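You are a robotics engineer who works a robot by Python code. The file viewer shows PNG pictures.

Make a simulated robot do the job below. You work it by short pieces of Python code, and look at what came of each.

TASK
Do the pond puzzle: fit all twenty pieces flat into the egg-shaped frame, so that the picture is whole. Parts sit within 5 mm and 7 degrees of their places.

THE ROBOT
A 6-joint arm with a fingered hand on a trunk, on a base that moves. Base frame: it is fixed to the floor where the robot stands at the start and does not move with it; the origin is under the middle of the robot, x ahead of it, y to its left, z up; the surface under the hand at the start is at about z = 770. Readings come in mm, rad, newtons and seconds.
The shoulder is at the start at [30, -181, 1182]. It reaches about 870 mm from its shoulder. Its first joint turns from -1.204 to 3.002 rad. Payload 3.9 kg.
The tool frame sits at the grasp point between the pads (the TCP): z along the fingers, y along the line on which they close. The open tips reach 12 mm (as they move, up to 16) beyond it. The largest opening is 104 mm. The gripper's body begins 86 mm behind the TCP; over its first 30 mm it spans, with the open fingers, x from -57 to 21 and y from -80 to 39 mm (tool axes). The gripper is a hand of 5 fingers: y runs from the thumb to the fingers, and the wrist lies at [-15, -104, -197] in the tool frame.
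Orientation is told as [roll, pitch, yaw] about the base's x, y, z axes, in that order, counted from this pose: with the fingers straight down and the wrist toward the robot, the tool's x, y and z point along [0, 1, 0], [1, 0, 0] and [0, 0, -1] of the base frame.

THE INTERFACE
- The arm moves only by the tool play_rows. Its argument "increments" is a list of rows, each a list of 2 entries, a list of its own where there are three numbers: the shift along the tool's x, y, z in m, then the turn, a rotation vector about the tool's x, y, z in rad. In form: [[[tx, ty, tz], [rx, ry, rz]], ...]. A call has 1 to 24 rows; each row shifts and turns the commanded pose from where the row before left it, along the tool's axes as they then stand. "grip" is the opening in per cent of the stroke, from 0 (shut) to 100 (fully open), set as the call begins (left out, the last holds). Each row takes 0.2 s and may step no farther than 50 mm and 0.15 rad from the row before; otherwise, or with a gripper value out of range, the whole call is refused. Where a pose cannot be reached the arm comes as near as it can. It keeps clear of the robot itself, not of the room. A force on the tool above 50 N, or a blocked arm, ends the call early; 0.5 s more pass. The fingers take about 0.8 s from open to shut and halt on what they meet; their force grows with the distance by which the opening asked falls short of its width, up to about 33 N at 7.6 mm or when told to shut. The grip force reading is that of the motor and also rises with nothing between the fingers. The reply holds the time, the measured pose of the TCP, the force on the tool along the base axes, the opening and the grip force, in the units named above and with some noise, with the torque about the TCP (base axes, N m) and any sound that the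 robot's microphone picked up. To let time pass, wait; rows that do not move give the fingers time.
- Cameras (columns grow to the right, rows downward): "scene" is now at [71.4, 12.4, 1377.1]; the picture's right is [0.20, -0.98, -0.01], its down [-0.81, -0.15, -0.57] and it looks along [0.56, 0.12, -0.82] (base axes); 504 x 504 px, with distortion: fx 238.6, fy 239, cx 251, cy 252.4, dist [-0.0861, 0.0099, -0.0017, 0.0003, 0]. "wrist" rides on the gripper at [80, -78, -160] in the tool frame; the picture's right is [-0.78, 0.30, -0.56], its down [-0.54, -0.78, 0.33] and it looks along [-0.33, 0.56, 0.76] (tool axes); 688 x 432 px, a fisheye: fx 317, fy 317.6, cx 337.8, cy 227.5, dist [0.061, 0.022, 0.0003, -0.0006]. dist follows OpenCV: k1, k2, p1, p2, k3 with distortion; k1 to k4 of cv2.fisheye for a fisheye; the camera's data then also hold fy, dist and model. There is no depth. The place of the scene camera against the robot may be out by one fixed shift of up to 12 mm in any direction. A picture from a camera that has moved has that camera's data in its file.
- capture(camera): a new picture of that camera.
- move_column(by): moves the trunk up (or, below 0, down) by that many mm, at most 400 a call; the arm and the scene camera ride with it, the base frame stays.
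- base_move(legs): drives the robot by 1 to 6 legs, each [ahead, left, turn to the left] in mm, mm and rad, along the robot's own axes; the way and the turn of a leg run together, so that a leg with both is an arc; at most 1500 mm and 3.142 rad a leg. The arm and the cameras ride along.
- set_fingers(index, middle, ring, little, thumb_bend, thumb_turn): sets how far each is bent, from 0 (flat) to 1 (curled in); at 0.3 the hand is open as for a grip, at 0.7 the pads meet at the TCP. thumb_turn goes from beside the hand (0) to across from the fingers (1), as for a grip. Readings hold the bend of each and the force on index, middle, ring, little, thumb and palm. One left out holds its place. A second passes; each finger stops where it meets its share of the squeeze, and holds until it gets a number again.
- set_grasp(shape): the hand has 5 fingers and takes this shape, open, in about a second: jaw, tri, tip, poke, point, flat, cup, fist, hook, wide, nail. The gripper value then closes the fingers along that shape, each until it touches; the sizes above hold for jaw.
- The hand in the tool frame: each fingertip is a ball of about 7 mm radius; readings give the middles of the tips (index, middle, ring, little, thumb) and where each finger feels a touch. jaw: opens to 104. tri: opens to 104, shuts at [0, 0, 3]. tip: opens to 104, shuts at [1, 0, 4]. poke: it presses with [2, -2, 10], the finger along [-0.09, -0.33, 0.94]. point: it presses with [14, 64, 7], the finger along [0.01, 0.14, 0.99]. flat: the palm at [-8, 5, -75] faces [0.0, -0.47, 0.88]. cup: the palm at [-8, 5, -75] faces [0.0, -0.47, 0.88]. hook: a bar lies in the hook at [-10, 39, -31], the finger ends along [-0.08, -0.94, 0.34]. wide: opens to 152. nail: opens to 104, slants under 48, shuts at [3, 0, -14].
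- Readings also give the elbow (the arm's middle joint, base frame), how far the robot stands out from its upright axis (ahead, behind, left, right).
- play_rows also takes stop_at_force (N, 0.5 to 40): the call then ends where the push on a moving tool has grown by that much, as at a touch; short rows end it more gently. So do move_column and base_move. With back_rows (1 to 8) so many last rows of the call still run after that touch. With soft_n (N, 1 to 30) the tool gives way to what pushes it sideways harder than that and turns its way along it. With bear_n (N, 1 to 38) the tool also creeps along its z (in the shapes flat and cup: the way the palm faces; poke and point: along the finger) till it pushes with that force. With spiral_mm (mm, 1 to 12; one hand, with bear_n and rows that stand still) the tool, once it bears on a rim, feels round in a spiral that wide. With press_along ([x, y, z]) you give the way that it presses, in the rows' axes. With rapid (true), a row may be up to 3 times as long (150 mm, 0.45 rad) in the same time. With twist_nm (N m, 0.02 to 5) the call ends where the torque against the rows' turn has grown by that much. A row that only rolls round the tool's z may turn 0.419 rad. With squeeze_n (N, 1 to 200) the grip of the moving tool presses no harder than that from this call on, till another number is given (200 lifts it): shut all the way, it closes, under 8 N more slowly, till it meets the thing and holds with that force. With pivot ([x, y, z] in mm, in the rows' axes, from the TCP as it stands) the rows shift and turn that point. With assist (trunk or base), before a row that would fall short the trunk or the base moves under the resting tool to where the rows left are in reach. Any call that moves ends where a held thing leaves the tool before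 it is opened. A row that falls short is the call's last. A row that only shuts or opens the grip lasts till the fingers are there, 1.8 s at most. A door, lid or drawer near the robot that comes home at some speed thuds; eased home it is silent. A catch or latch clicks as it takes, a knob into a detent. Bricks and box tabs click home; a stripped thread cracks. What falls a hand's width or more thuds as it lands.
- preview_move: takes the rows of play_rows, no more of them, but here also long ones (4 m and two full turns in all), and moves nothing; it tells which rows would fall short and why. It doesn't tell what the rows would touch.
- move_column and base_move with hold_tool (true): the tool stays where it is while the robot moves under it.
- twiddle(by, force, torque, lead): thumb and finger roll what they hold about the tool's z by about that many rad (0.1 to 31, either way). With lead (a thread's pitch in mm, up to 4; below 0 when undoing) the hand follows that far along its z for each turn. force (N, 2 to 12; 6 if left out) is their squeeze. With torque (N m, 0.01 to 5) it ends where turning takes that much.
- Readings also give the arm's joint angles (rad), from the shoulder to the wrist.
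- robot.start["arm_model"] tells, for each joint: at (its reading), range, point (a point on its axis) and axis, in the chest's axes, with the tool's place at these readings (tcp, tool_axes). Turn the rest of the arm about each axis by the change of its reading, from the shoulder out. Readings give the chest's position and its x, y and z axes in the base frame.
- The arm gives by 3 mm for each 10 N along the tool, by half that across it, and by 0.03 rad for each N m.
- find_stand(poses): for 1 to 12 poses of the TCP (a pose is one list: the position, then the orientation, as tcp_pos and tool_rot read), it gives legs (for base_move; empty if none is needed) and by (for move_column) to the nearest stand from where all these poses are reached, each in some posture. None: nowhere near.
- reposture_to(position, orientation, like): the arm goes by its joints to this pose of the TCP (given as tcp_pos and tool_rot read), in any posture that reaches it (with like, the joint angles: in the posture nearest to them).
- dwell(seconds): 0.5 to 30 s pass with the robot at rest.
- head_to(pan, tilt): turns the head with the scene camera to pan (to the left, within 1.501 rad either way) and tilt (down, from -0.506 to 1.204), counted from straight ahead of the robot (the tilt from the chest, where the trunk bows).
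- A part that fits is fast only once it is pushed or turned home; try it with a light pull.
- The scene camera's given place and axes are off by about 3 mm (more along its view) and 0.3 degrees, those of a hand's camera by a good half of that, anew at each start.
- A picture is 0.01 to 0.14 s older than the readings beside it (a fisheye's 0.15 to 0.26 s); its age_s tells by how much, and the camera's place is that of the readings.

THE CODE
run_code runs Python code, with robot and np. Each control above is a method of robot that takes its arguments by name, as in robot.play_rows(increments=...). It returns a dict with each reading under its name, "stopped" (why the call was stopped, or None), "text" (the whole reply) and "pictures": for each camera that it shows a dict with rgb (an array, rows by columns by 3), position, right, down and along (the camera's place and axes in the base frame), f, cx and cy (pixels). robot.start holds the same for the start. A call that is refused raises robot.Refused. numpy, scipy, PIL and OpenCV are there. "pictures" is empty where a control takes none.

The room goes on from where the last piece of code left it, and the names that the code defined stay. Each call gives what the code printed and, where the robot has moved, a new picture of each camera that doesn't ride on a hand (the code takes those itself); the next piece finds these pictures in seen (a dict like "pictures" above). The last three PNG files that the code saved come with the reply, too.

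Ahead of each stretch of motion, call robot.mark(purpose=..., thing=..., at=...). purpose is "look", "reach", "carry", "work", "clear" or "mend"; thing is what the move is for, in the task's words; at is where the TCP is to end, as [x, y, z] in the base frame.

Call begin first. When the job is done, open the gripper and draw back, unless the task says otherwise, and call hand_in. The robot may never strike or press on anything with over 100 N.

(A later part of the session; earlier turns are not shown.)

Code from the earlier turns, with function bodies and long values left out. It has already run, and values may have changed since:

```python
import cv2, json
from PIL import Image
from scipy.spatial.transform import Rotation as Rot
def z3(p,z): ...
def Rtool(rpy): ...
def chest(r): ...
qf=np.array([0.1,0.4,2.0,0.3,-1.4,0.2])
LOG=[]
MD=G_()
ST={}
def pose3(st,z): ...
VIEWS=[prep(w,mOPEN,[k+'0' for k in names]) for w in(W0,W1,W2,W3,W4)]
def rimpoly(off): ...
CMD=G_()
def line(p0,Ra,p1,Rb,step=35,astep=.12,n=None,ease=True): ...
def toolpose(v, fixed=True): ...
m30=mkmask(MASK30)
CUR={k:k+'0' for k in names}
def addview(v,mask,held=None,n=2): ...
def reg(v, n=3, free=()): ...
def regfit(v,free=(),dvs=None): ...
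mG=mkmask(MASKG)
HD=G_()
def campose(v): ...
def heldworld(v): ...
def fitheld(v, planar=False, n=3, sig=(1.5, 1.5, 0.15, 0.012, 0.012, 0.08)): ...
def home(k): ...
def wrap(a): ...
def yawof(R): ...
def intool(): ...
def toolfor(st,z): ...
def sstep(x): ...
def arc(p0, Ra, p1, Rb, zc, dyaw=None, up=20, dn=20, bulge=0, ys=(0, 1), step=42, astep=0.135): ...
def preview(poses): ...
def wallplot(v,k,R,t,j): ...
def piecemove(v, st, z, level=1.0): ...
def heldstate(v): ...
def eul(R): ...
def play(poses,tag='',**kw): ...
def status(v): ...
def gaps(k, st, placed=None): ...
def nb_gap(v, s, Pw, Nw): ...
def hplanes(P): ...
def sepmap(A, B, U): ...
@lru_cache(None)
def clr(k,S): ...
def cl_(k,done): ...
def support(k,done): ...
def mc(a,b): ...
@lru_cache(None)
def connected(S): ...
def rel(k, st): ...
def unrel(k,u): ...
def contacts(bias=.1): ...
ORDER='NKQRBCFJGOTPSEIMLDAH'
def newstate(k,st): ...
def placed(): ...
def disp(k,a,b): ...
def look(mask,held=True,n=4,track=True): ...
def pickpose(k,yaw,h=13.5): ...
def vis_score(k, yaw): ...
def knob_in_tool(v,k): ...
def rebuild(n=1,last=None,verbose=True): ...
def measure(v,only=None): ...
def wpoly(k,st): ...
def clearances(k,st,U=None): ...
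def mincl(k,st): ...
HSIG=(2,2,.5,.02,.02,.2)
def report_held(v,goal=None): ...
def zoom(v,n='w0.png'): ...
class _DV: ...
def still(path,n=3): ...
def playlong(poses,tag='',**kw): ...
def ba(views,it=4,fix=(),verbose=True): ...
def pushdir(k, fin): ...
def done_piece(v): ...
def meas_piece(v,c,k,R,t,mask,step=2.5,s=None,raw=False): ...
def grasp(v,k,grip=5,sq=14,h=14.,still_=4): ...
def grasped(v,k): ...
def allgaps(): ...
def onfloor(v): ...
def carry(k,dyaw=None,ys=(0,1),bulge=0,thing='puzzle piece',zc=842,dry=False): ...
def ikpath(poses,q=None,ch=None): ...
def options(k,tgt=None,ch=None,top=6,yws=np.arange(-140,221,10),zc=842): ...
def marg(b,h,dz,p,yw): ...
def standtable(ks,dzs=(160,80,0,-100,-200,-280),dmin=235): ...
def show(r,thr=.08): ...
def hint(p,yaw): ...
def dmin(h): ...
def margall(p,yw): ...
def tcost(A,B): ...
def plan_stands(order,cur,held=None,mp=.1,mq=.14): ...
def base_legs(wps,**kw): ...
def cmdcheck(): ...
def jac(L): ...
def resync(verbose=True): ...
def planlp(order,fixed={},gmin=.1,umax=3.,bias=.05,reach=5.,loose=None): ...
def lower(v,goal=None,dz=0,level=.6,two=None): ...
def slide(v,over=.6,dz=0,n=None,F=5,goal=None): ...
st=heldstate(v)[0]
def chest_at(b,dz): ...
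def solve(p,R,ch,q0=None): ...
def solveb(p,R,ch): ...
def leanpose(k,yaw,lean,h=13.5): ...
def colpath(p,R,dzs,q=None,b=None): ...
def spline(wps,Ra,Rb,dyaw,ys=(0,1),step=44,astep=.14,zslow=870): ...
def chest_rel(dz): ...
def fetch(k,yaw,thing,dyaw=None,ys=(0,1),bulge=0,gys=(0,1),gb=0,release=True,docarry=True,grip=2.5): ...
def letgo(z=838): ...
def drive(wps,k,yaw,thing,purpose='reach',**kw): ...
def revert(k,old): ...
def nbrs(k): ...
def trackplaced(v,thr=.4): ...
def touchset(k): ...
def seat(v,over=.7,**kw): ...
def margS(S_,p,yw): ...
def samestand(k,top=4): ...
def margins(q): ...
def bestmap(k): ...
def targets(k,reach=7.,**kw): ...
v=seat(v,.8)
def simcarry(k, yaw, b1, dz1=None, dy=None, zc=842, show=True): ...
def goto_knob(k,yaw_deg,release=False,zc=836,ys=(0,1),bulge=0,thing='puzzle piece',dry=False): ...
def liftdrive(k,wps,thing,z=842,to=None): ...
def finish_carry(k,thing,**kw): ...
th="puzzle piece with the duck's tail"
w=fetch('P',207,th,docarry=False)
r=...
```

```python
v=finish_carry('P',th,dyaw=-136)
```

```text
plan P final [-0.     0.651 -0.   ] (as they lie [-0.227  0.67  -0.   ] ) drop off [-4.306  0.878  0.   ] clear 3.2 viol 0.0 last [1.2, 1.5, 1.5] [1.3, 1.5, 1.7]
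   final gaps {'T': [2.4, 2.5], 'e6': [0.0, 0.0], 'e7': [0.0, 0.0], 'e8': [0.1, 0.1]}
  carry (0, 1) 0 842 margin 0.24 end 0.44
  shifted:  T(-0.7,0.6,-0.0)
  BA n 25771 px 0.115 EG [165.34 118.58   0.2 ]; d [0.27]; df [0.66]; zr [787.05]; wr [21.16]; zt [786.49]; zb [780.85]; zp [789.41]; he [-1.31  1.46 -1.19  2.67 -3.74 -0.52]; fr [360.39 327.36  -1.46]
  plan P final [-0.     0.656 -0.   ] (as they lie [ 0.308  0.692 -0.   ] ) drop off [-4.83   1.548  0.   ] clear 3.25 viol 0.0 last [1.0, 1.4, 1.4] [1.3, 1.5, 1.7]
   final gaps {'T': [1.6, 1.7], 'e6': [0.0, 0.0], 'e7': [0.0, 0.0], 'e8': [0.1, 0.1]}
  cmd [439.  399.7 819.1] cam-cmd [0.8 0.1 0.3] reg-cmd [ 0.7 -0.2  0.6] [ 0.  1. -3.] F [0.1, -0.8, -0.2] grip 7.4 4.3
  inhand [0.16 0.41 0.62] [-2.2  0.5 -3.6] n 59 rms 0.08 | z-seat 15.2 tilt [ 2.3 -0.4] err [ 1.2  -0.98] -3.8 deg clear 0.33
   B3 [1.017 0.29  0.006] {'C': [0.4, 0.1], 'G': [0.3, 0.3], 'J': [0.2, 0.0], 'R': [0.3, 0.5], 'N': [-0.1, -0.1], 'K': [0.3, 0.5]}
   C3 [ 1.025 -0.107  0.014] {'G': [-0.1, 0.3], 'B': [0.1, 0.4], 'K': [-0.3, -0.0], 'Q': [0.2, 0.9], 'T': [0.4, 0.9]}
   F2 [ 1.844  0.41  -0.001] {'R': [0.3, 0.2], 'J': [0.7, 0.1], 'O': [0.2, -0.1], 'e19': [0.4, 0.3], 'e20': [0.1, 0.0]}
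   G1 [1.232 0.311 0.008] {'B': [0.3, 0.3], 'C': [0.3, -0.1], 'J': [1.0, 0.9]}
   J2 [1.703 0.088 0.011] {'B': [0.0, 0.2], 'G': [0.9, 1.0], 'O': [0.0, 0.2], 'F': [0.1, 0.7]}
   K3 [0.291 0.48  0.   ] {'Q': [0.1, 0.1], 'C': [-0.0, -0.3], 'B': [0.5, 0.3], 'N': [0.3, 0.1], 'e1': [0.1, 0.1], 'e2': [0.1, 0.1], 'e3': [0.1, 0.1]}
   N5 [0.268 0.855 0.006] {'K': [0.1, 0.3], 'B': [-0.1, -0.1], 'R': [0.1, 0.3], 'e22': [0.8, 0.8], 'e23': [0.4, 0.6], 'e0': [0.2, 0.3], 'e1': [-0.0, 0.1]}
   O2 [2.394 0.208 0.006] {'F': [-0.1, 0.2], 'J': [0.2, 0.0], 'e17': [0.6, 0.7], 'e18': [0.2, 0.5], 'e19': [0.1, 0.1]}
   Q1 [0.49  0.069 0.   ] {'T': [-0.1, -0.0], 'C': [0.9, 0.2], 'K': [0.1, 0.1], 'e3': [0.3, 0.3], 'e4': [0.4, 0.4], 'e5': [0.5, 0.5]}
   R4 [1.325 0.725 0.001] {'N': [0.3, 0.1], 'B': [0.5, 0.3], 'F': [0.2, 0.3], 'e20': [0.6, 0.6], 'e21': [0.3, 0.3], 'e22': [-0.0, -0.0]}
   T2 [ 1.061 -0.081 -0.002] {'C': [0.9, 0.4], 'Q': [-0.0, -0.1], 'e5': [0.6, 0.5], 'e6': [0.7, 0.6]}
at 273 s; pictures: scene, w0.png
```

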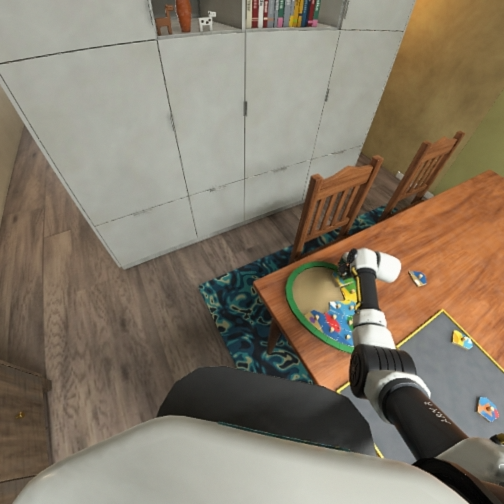

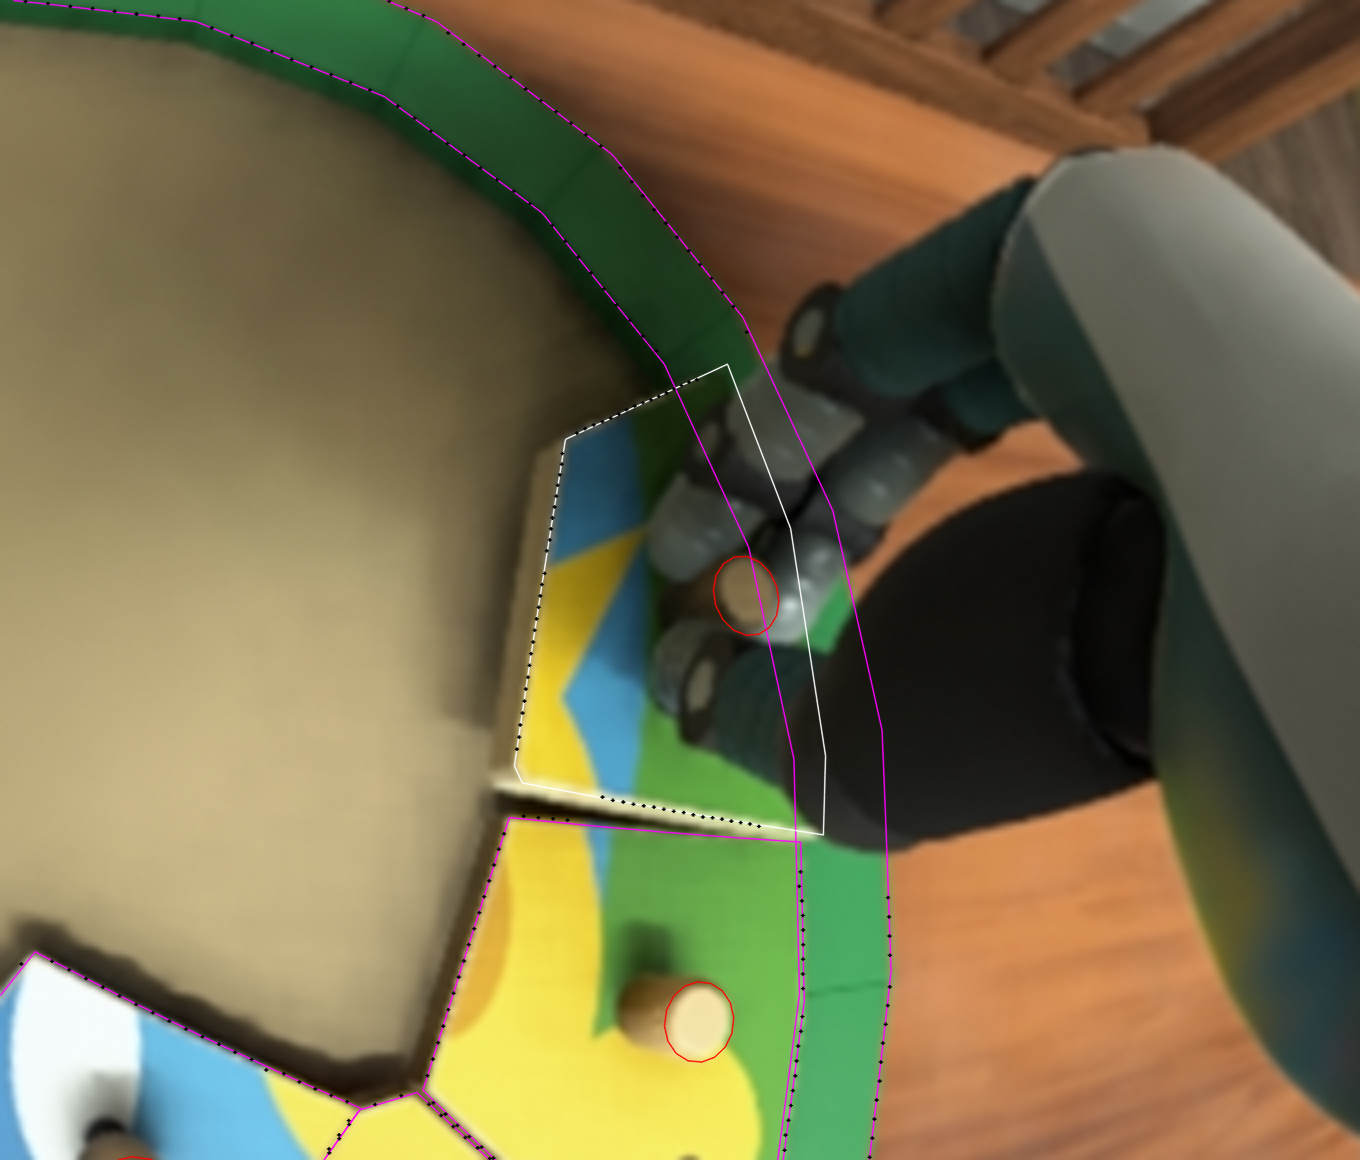

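```python
v=seat(v,.5)
def drawplan(n='w1.png',pl=None):
    pl=HD.plan if pl is None else pl; S=3.2; im=np.full((1150,900,3),255,np.uint8); f=lambda P:(np.c_[(P[:,0]-360)*S+450,(345-P[:,1])*S+520]*16).astype(np.int32)
    R,t=pose3(MD.fr,MD.zr); cv2.polylines(im,[f(z3(rimpoly(0)[0],0)@R.T+t)],True,(0,120,0),1,cv2.LINE_AA,4)
    for k in ORDER:
        inn=CUR[k] and CUR[k][1]!='0'; st=ST[CUR[k]] if inn else unrel(k,pl[k][0]); P=wpoly(k,st)
        cv2.fillPoly(im,[f(P)],(200,200,230) if inn else (240,225,190),cv2.LINE_AA,4); c=f(st[None,:2])[0]//16
        cv2.putText(im,k+('' if inn else ' %.1f'%pl[k][2]),(int(c[0])-30,int(c[1])),0,.7,(0,0,0),2)
        d=(st-home(k))[:2]; cv2.arrowedLine(im,tuple(map(int,c)),(int(c[0]+d[0]*20),int(c[1]-d[1]*20)),(255,0,0),1)
    Image.fromarray(im).save(n)
drawplan()
```

```text
cmd [437.6 400.7 815.9] cam-cmd [1.1 0.8 0.5] reg-cmd [ 0.4  0.1 -0.7] [-0.  1.  0.] F [0.2, -0.3, 0.3] grip 5.7 3.8
  inhand [ 0.3  -0.1   0.49] [-1.8  0.7 -5.3] n 61 rms 0.09 | z-seat 10.6 tilt [ 0.5 -0.3] err [-0.68  0.09] -1.5 deg clear 2.66
  cmd [438.3 400.6 805.3] cam-cmd [ 0.3 -0.6  1.2] reg-cmd [-0.6  0.3  0.6] [ 2. -3.  0.] F [0.2, -1.2, 0.2] grip 8.9 4.9
  inhand [ 0.04 -0.14  0.3 ] [-1.8 -0.3 -8.4] n 67 rms 0.06 | z-seat 1.1 tilt [0.2 0.5] err [-1.    0.38] -3.1 deg clear 1.84
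  cmd [444.6 398.8 804.2] cam-cmd [ 2.  -0.5  1.2] reg-cmd [0.4 0.3 0.3] [ 3. -4.  1.] F [-1.2, -0.2, 0.3] grip 5.8 3.1
  inhand [ 0.29 -0.38  0.64] [-3.3  0.5 -8.4] n 61 rms 0.10 | z-seat 0.1 tilt [ 1.6 -0.3] err [ 0.9  -0.13] 0.0 deg clear -0.91
   flat: err [1.22 0.08] 0.1 gaps {'T': [1.6, 1.9], 'e6': [-1.3, -1.3], 'e7': [-1.2, -1.1], 'e8': [-1.0, -0.9]}
   B3 [1.017 0.29  0.006] {'C': [0.4, 0.1], 'G': [0.3, 0.3], 'J': [0.2, 0.0], 'R': [0.3, 0.5], 'N': [-0.1, -0.1], 'K': [0.3, 0.5]}
   C3 [ 1.025 -0.107  0.014] {'G': [-0.1, 0.3], 'B': [0.1, 0.4], 'K': [-0.3, -0.0], 'Q': [0.2, 0.9], 'T': [0.4, 0.9]}
   F2 [ 1.844  0.41  -0.001] {'R': [0.3, 0.2], 'J': [0.7, 0.1], 'O': [0.2, -0.1], 'e19': [0.4, 0.3], 'e20': [0.1, 0.0]}
   G1 [1.232 0.311 0.008] {'B': [0.3, 0.3], 'C': [0.3, -0.1], 'J': [1.0, 0.9]}
   J2 [1.703 0.088 0.011] {'B': [0.0, 0.2], 'G': [0.9, 1.0], 'O': [0.0, 0.2], 'F': [0.1, 0.7]}
   K3 [0.291 0.48  0.   ] {'Q': [0.1, 0.1], 'C': [-0.0, -0.3], 'B': [0.5, 0.3], 'N': [0.3, 0.1], 'e1': [0.1, 0.1], 'e2': [0.1, 0.1], 'e3': [0.1, 0.1]}
   N5 [0.268 0.855 0.006] {'K': [0.1, 0.3], 'B': [-0.1, -0.1], 'R': [0.1, 0.3], 'e22': [0.8, 0.8], 'e23': [0.4, 0.6], 'e0': [0.2, 0.3], 'e1': [-0.0, 0.1]}
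   O2 [2.394 0.208 0.006] {'F': [-0.1, 0.2], 'J': [0.2, 0.0], 'e17': [0.6, 0.7], 'e18': [0.2, 0.5], 'e19': [0.1, 0.1]}
   Q1 [0.49  0.069 0.   ] {'T': [-0.1, -0.0], 'C': [0.9, 0.2], 'K': [0.1, 0.1], 'e3': [0.3, 0.3], 'e4': [0.4, 0.4], 'e5': [0.5, 0.5]}
   R4 [1.325 0.725 0.001] {'N': [0.3, 0.1], 'B': [0.5, 0.3], 'F': [0.2, 0.3], 'e20': [0.6, 0.6], 'e21': [0.3, 0.3], 'e22': [-0.0, -0.0]}
   T2 [ 1.061 -0.081 -0.002] {'C': [0.9, 0.4], 'Q': [-0.0, -0.1], 'e5': [0.6, 0.5], 'e6': [0.7, 0.6]}
at 279 s; pictures: scene, w0.png, w1.png
```

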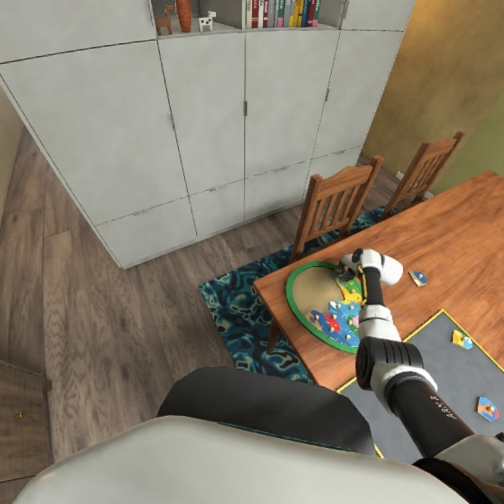

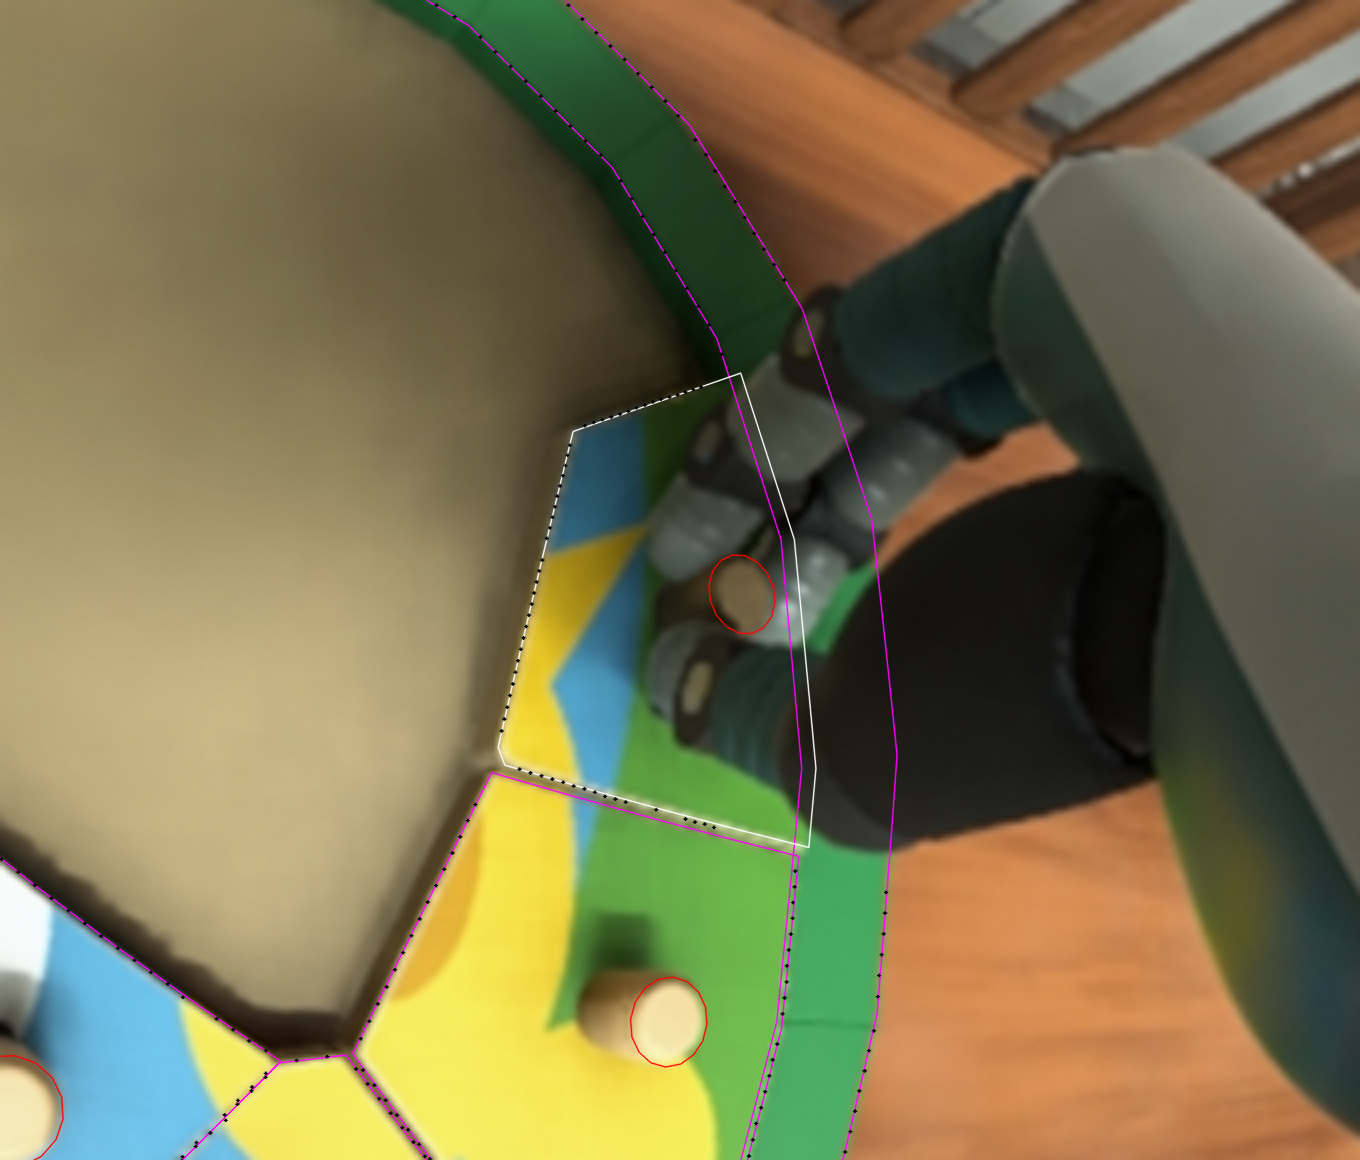

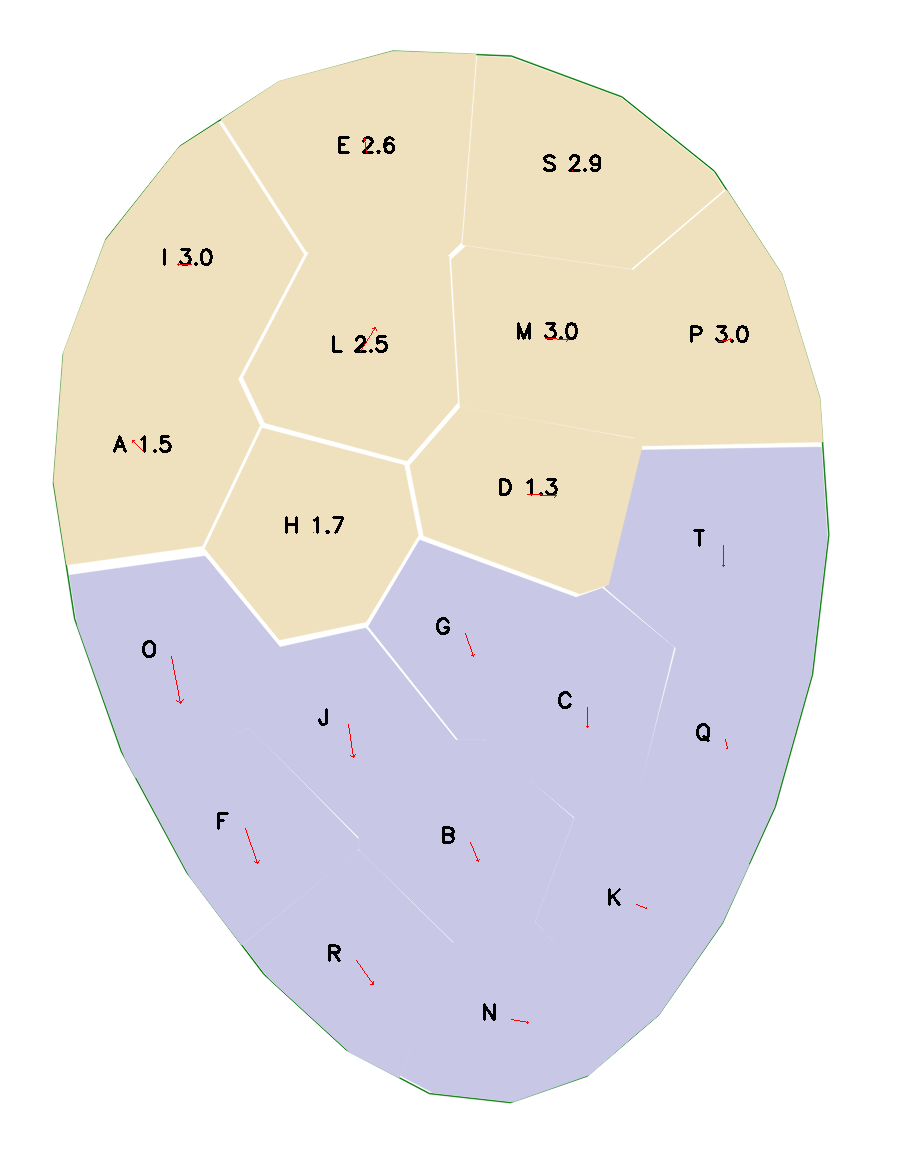

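```python
def forces(n=6):
    return np.mean([robot.capture(camera='wrist')['contact_force'] for i in range(n)],0)
r0=robot.capture(camera='wrist'); print(r0.keys()); 
print('F before',forces().round(2)); za=toolpose(v)[0]
robot.mark(purpose='work',thing=th,at=[float(x) for x in CMD.p-[0,0,2]])
r=play(still([(CMD.p-[0,0,1.0],CMD.R),(CMD.p-[0,0,2.0],CMD.R)]),'press',stop_at_force=3)
if r['stopped']: resync()
v=look(mG); print('F after',forces().round(2),r['mean force'],'moved',(toolpose(v)[0]-za).round(2)); report_held(v,HD.fin); st=onfloor(v); print((st-HD.fin).round(2),gaps('P',st)); zoom(v)
```

```text
dict_keys(['stopped', 'text', 'taken', 'pictures'])
Traceback (most recent call last):
  File "code126", line 4, in <module>
    print('F before',forces().round(2)); za=toolpose(v)[0]
                     ~~~~~~^^
  File "code126", line 2, in forces
    return np.mean([robot.capture(camera='wrist')['contact_force'] for i in range(n)],0)
                    ~~~~~~~~~~~~~~~~~~~~~~~~~~~~~^^^^^^^^^^^^^^^^^
KeyError: 'contact_force'
at 279 s; pictures: none, as the robot has not moved
```

```python
print([(L['tag'],L.get('mean force')) for L in LOG[-16:] if L.get('mean force')]); za=toolpose(v)[0]
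robot.mark(purpose='work',thing=th,at=[float(x) for x in CMD.p-[0,0,2]])
r=play(still([(CMD.p-[0,0,1.0],CMD.R),(CMD.p-[0,0,2.0],CMD.R)]),'press',stop_at_force=3)
if r['stopped']: resync()
v=look(mG); print('F after',r.get('mean force'),'moved',(toolpose(v)[0]-za).round(2)); report_held(v,HD.fin); st=onfloor(v); print((st-HD.fin).round(2),gaps('P',st)); zoom(v)
```

```text
[('close', [0.04, 0.3, 0.66]), ('carry', [-0.2, -0.15, -0.14]), ('lower', [0.08, -0.03, -0.12]), ('slide', [-1.46, 1.43, 0.52]), ('open', [-0.49, 0.26, 1.19]), ('reach', [-0.03, 0.0, -0.37]), ('close', [-0.17, 0.06, 0.06]), ('carry', [0.02, 0.15, -0.43]), ('align', [-0.01, 0.07, -0.38]), ('lower', [0.25, -0.09, -0.27]), ('slide', [-0.81, 0.12, -0.04])]
F after [-0.29, -0.08, 0.17] moved [-0.25 -0.37 -1.43]
  cmd [444.6 398.8 802.2] cam-cmd [ 0.1 -0.4  0.7] reg-cmd [ 0.1 -0.1  0.9] [ 3. -4.  1.] F [0.7, -0.3, 0.2] grip 4.7 2.7
  inhand [ 0.07 -0.43  0.09] [ 0.   0.7 -0.7] n 59 rms 0.07 | z-seat -1.3 tilt [ 0.  -0.8] err [ 0.55 -0.27] -0.6 deg clear -0.64
[ 0.01 -0.78 -0.02] {'T': [1.2, 0.5], 'e6': [0.6, 0.4], 'e7': [0.6, 0.0], 'e8': [0.4, -0.1]}
at 281 s; pictures: scene, w0.png
```

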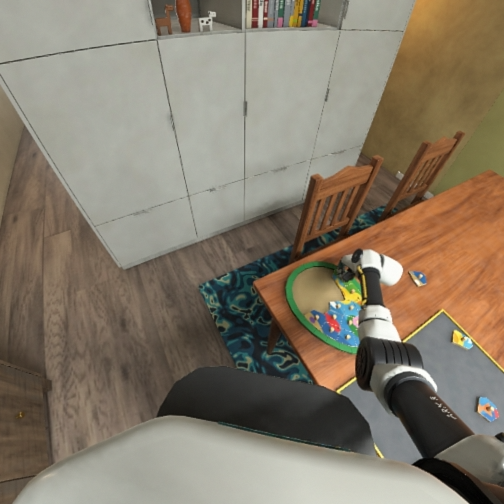

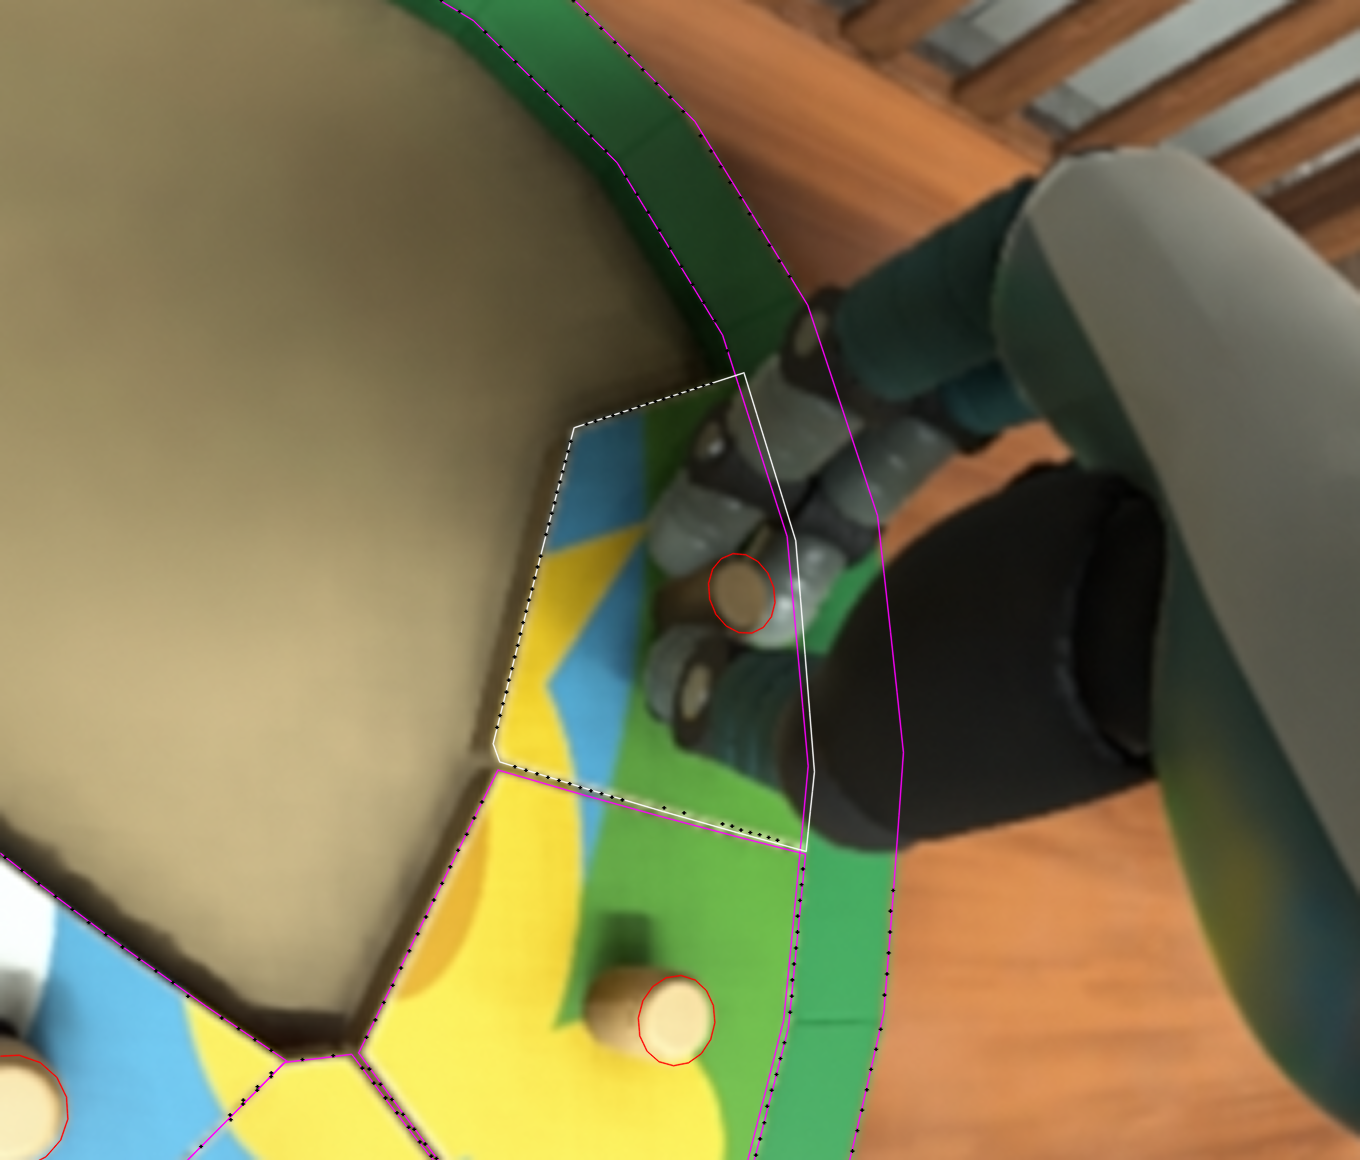

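```python
print([(L['tag'],L.get('mean force')[2]) for L in LOG if L.get('mean force') and L['tag'] in('close','carry','align','lower','slide','press')])
print(HSIG)
import copy
keep=(HD.R0,HD.t0,HD.R,HD.t)
hv=[w for w in VIEWS if w.get('held') is not None and w['held'][0]=='P']
for w in hv:
    old=w['held']; k,R,t=old; p,Rc=campose(w); HD.R=HD.R0=Rc@R; HD.t=HD.t0=Rc@(t-p); z0=t[2]
    fitheld(w,sig=(3,3,3,.02,.02,.1),n=4); st,z,n=heldstate(w); print(LOG[w['log']]['tag'],'z0 %.2f'%(z0-MD.zp),'free dz %.2f'%(z-z0),'sd',HD.sd.round(3),'tilt',np.degrees(n).round(1),'dist',np.linalg.norm(HD.t).round(2)); w['held']=old
HD.R0,HD.t0,HD.R,HD.t=keep
```

```text
[('close', 2.29), ('lower', -0.49), ('slide', -0.07), ('close', 0.19), ('carry', -0.05), ('lower', -0.24), ('slide', 0.51), ('close', 0.9), ('carry', -0.11), ('lower', 1.09), ('slide', 1.41), ('slide', 0.29), ('close', 0.08), ('carry', -0.17), ('align', -0.16), ('lower', 0.36), ('slide', 2.38), ('close', 0.73), ('carry', 0.01), ('lower', 0.04), ('slide', 0.5), ('close', 0.26), ('carry', -0.06), ('lower', -0.29), ('slide', 0.54), ('close', -0.1), ('carry', -0.39), ('lower', -0.14), ('slide', 0.23), ('close', 0.63), ('carry', 0.03), ('align', -0.36), ('lower', -0.26), ('slide', 0.88), ('close', 0.53), ('carry', -0.27), ('align', 0.01), ('lower', -0.22), ('slide', -0.07), ('close', 0.66), ('carry', -0.14), ('lower', -0.12), ('slide', 0.52), ('close', 0.06), ('carry', -0.43), ('align', -0.38), ('lower', -0.27), ('slide', -0.04), ('press', 0.17)]
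(2, 2, 0.5, 0.02, 0.02, 0.2)
close z0 -2.82 free dz 0.16 sd [0.084 0.315 0.909 0.012 0.016 0.004] tilt [-1.2 -0.3] dist 209.49
carry z0 15.22 free dz 0.91 sd [0.134 0.407 0.937 0.018 0.012 0.005] tilt [2.5 0.2] dist 208.27
align z0 10.60 free dz 0.64 sd [0.135 0.397 0.939 0.018 0.011 0.004] tilt [0.7 0. ] dist 208.44
lower z0 1.08 free dz 0.49 sd [0.17  0.447 1.066 0.017 0.012 0.004] tilt [0.6 1. ] dist 208.74
slide z0 0.00 free dz 1.24 sd [0.217 0.482 1.13  0.018 0.013 0.005] tilt [0. 0.] dist 207.68
press z0 -0.00 free dz -0.65 sd [0.257 0.475 1.116 0.018 0.012 0.005] tilt [-0.5 -0.5] dist 208.04
at 281 s; pictures: none, as the robot has not moved
```

```python
done_piece(v)
_grasped=grasped if '_grasped' not in globals() else _grasped
def grasped(v,k,up=.9):
    _grasped(v,k); p,Rc=campose(v); HD.t=HD.t0=HD.t*(1-up/(p[2]-heldworld(v)[1][2]))
HSIG=(2,2,.7,.02,.02,.2)
o=options('S'); print(o)
th="puzzle piece with the bulrushes"
v=fetch('S',o[0][2],th,dyaw=o[0][3],ys=o[0][4],bulge=o[0][5]) if o and o[0][1]>.12 else v
```

```text
[(-0.166, 0.17, -80, 147, (0, 0.6), 0, 0.07), (-0.168, 0.16, -70, 147, (0, 1), -70, 0.07), (-0.202, 0.11, -60, 147, (0, 1), -70, 0.07), (-0.237, 0.05, -50, 147, (0, 1), 0, 0.07), (-0.377, -0.02, -90, 147, (0, 1), -70, 0.08)]
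  reach (0, 1) 50 rows 25 margin 0.24 
  cmd [ 310.8 -183.2  828.5] cam-cmd [ 2.  -0.1  0.8] reg-cmd [1.  0.3 1.4] [-1. -1. -1.] F [-0.3, 0.4, -0.4] grip 0.0 33.1
  knob [-1.1  1.9 43.1]
  grip 10.3 7.2 [5.7, 5.5, 0.0, 0.1, 7.3, 0.0] [-0.1, 0.1, -0.5] 292.8
  grasp turned it 1.3 deg; sd [0.087 0.043 0.003] n 53 rms 0.14 in tool [-1.4  2.5 14.1]
  plan S final [-0.    0.01 -0.  ] (as they lie [-0.     0.375 -0.   ] ) drop off [-5.436 -2.31   0.   ] clear 3.21 viol 0.0 last [1.0, 1.5, 1.4] [1.3, 1.5, 1.7]
   final gaps {'P': [1.4, 2.0], 'e8': [0.7, 0.7], 'e9': [0.7, 0.7], 'e10': [0.7, 0.7], 'e11': [0.7, 0.7]}
  carry (0, 0.6) 0 842 margin 0.18 end 0.21
  shifted:  P(-1.4,-0.5,0.9)
  BA n 27345 px 0.114 EG [165.38 118.59   0.2 ]; d [0.28]; df [0.68]; zr [787.44]; wr [21.16]; zt [786.87]; zb [781.25]; zp [789.82]; he [-1.06  1.32 -1.41  2.65 -3.69 -0.59]; fr [360.5  327.47  -1.46]
  plan S final [-0.     0.019 -0.   ] (as they lie [-0. -0. -0.] ) drop off [-6.269 -2.352  0.   ] clear 3.25 viol 0.0 last [0.6, 1.3, 1.0] [1.3, 1.5, 1.8]
   final gaps {'P': [1.1, 0.9], 'e8': [0.7, 0.7], 'e9': [0.7, 0.7], 'e10': [0.7, 0.7], 'e11': [0.7, 0.7]}
  cmd [391.1 450.4 816.9] cam-cmd [-0.7 -2.5  3. ] reg-cmd [-0.1 -2.1  2.4] [ 4. -0.  1.] F [-0.6, -0.5, -0.3] grip 10.0 4.8
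  inhand [ 0.6   0.48 -0.23] [-0.6 -1.  -0.7] n 47 rms 0.11 | z-seat 16.1 tilt [0.5 0.8] err [ 1.17 -2.75] -0.7 deg clear 0.05
   B3 [1.079 0.295 0.006] {'C': [0.5, 0.1], 'G': [0.4, 0.3], 'J': [0.2, -0.0], 'R': [0.3, 0.5], 'N': [-0.2, -0.2], 'K': [0.3, 0.5]}
   C3 [ 1.015 -0.115  0.017] {'G': [-0.0, 0.3], 'B': [0.1, 0.5], 'K': [-0.3, 0.1], 'Q': [0.1, 1.0], 'T': [0.3, 0.8]}
   F2 [ 1.921  0.417 -0.001] {'R': [0.3, 0.2], 'J': [0.7, 0.1], 'O': [0.2, -0.1], 'e19': [0.4, 0.3], 'e20': [0.1, 0.0]}
   G1 [1.296 0.21  0.011] {'B': [0.3, 0.4], 'C': [0.3, -0.0], 'J': [1.0, 0.9]}
   J2 [1.81  0.08  0.012] {'B': [-0.0, 0.2], 'G': [0.9, 1.0], 'O': [0.0, 0.2], 'F': [0.1, 0.7]}
   K3 [0.32  0.486 0.001] {'Q': [0.1, 0.2], 'C': [0.1, -0.3], 'B': [0.5, 0.3], 'N': [0.3, 0.1], 'e1': [0.1, 0.1], 'e2': [0.1, 0.1], 'e3': [0.1, 0.1]}
   N5 [0.298 0.873 0.006] {'K': [0.1, 0.3], 'B': [-0.2, -0.2], 'R': [0.1, 0.3], 'e22': [0.8, 0.8], 'e23': [0.4, 0.6], 'e0': [0.1, 0.3], 'e1': [-0.0, 0.1]}
   O2 [2.471 0.247 0.008] {'F': [-0.1, 0.2], 'J': [0.2, 0.0], 'e17': [0.6, 0.7], 'e18': [0.2, 0.6], 'e19': [0.1, 0.2]}
   P2 [ 1.222 -0.854  0.004] {'T': [0.3, 0.5], 'e6': [1.3, 1.4], 'e7': [1.6, 1.8], 'e8': [2.0, 2.2]}
   Q1 [0.521 0.064 0.   ] {'T': [-0.1, -0.1], 'C': [1.0, 0.1], 'K': [0.2, 0.1], 'e3': [0.3, 0.4], 'e4': [0.4, 0.4], 'e5': [0.5, 0.5]}
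   R4 [1.386 0.745 0.002] {'N': [0.3, 0.1], 'B': [0.5, 0.3], 'F': [0.2, 0.3], 'e20': [0.6, 0.6], 'e21': [0.3, 0.4], 'e22': [-0.0, -0.0]}
   T2 [ 1.159 -0.097  0.001] {'P': [0.5, 0.3], 'C': [0.8, 0.3], 'Q': [-0.1, -0.1], 'e5': [0.5, 0.5], 'e6': [0.7, 0.7]}
at 301 s; pictures: scene, w1.png, w0.png
```

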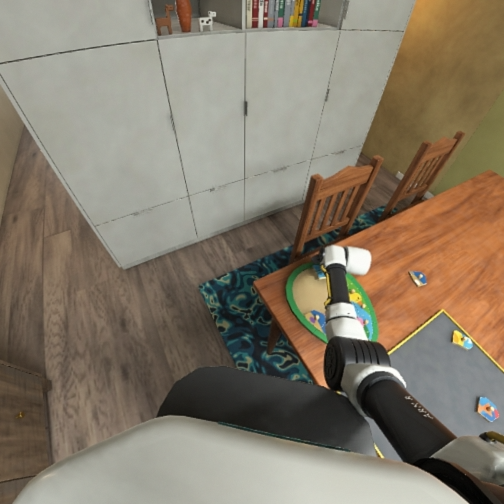

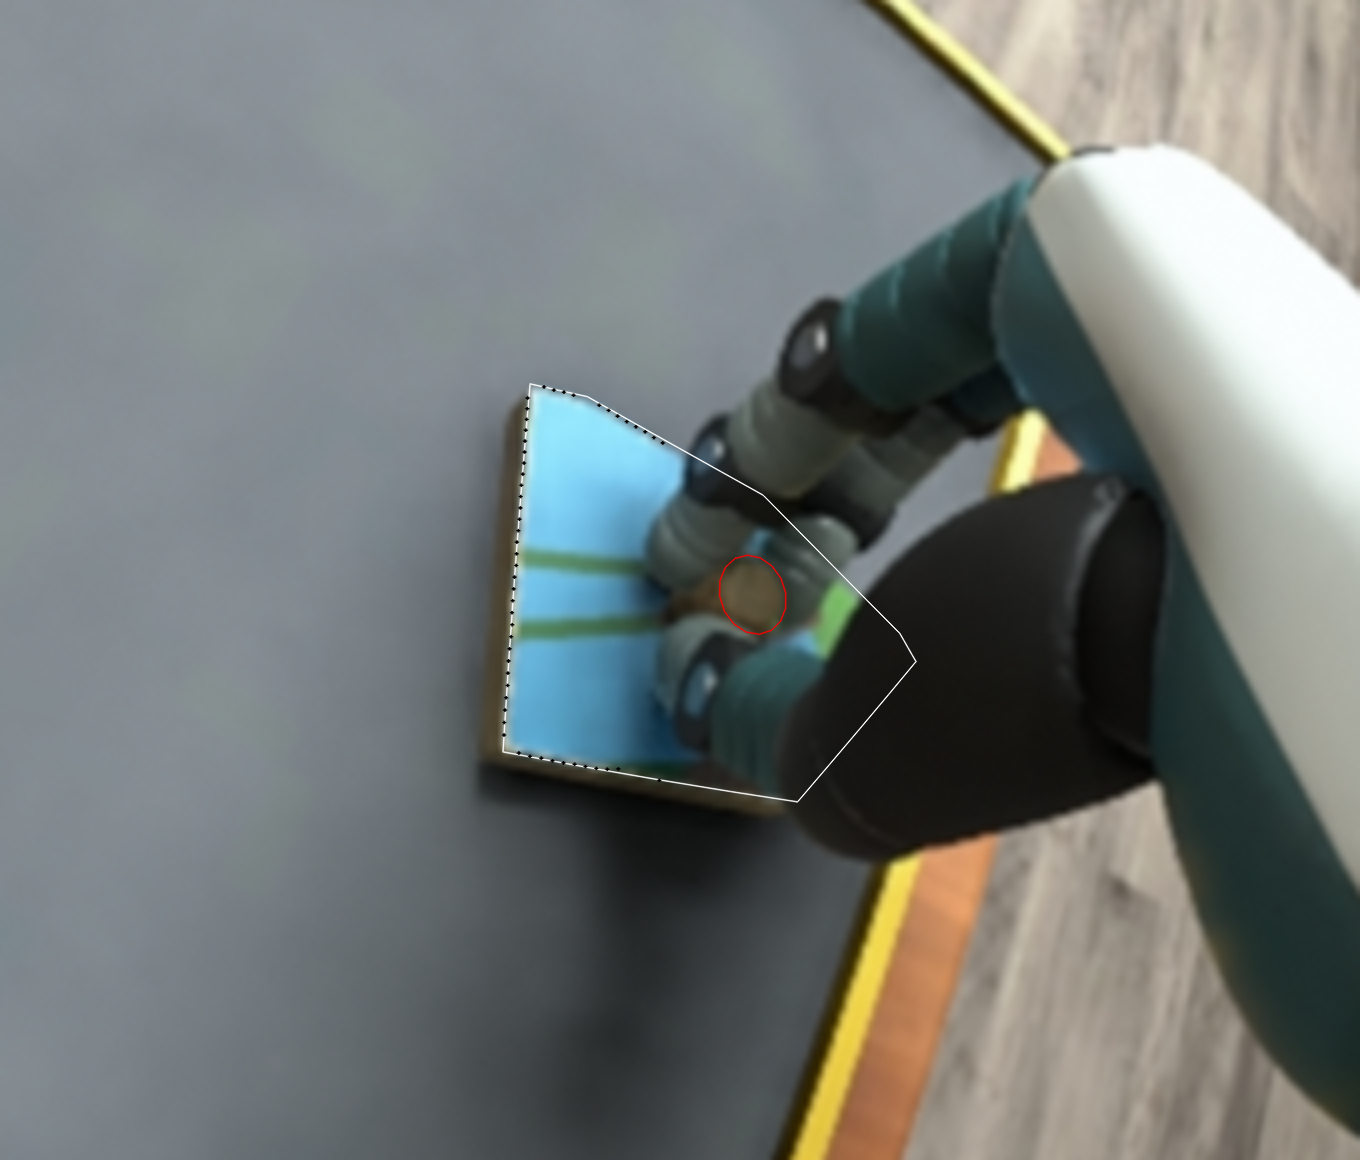

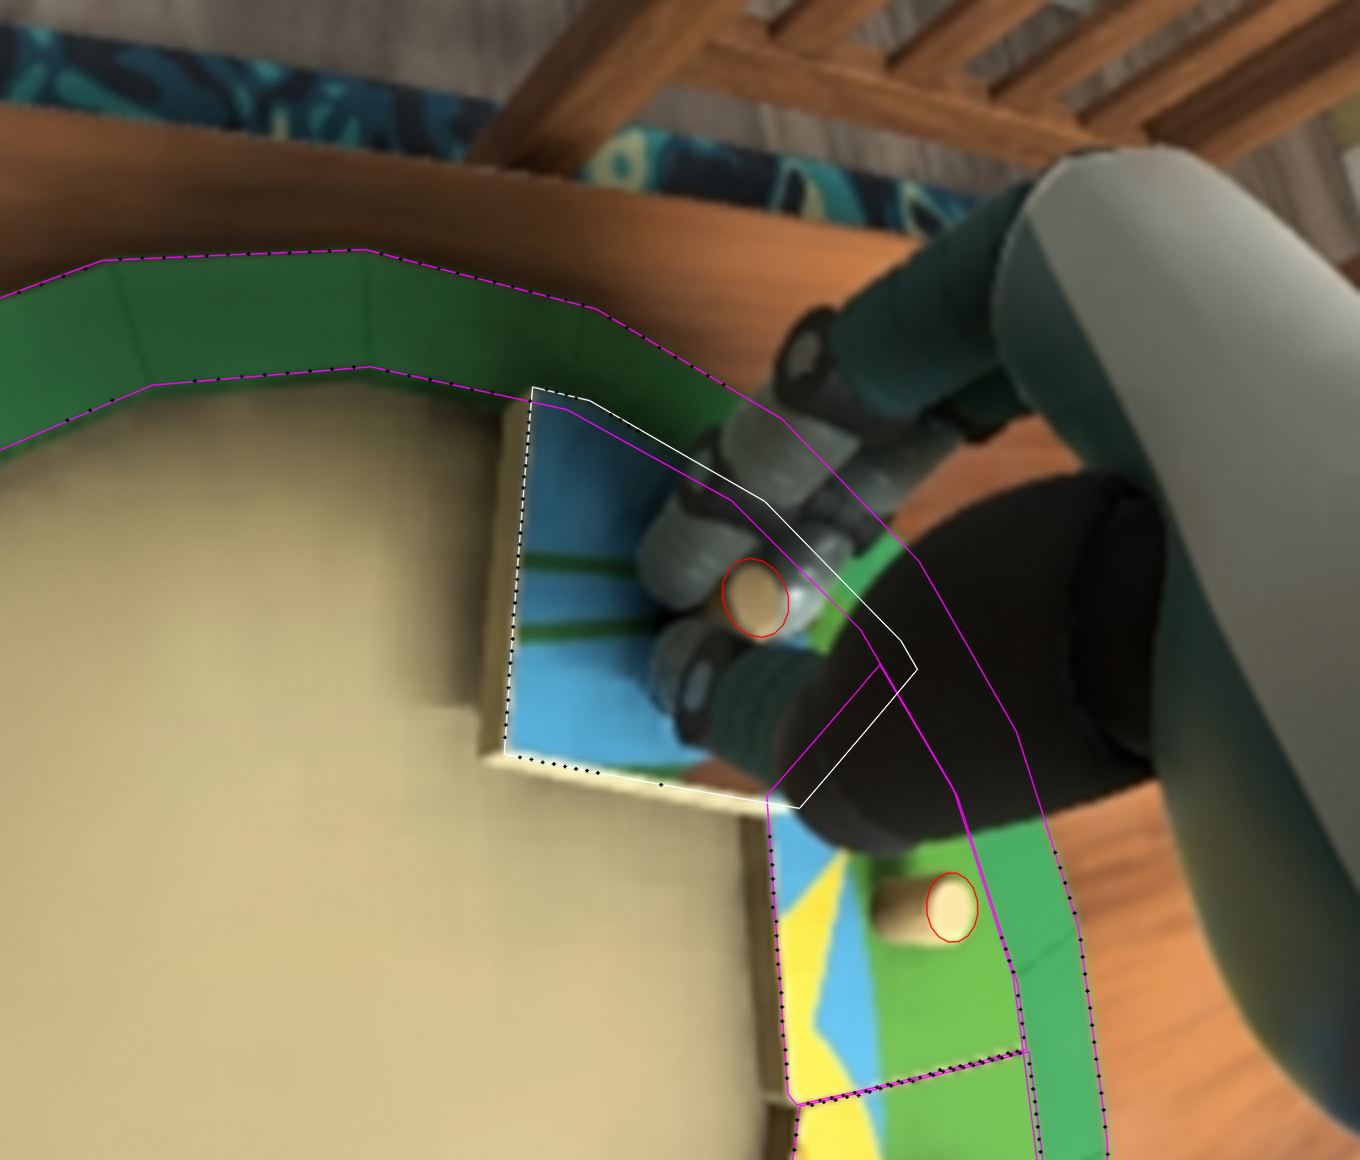

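```python
def fz(): 
    m=LOG[-1].get('mean force'); return None if m is None else m[2]
def slide(v,over=.6,dz=-.4,n=None,F=5,goal=None,flat=None):
    k=HD.k; goal=(HD.fin+np.r_[pushdir(k,HD.fin)*over,0]) if goal is None else goal
    if fz() is not None and fz()>.25 and heldstate(v)[1]<MD.zp+1.2: onfloor(v)
    pb,Rb=piecemove(v,goal,MD.zp+dz,level=.5); n=n or max(1,int(np.ceil(np.linalg.norm(pb-CMD.p)/2)))
    r=play(still(line(CMD.p,CMD.R,pb,Rb,n=n,ease=False)),'slide',stop_at_force=F)
    if r['stopped']: resync(False)
    v=look(mG); st,z=report_held(v,HD.fin); print('   mean F',r.get('mean force'),'gaps',gaps(k,st))
    if fz() is not None and fz()>.25 and z<MD.zp+1.2: st=onfloor(v); print('   flat: err',(st-HD.fin)[:2].round(2),np.degrees(wrap(st[2]-HD.fin[2])).round(1),'gaps',gaps(k,st))
    return v
touchset('S'); v=lower(v,dz=-.3); print('mean F',LOG[-1].get('mean force'))
if heldstate(v)[1]<MD.zp+2.5: v=slide(v,goal=HD.fin+[.8,1.0,0])
zoom(v)
```

```text
cmd [389.9 452.9 800.5] cam-cmd [ 1.2 -2.2  2.6] reg-cmd [ 0.9 -1.7  2.2] [ 5. -2.  3.] F [0.5, -0.2, 1.4] grip 8.4 4.7
  inhand [ 0.51 -0.03 -0.1 ] [0.5 0.3 0.5] n 46 rms 0.10 | z-seat -0.4 tilt [-0.9 -1.2] err [0.71 0.63] 1.3 deg clear 3.10
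mean F [1.03, -0.1, 1.69]
  cmd [396.6 456.  800. ] cam-cmd [-1.3 -2.8  2.5] reg-cmd [-0.2 -1.6  2.2] [ 4. -3.  9.] F [-0.9, -1.0, 2.9] grip 11.4 5.2
  inhand [ 0.29  0.22 -0.07] [ 0.6  0.8 -0.1] n 52 rms 0.15 | z-seat -0.5 tilt [-0.6 -0.8] err [0.04 1.01] 0.3 deg clear -0.33
   mean F [-1.77, -1.2, 3.43] gaps {'P': [1.8, 1.8], 'e8': [-0.1, -0.1], 'e9': [-0.3, -0.1], 'e10': [-0.3, -0.1], 'e11': [-0.2, -0.2]}
   flat: err [-0.31  0.73] -0.1 gaps {'P': [1.9, 1.6], 'e8': [0.6, 0.6], 'e9': [0.3, 0.3], 'e10': [0.1, 0.0], 'e11': [-0.1, -0.1]}
at 304 s; pictures: scene, w0.png
```

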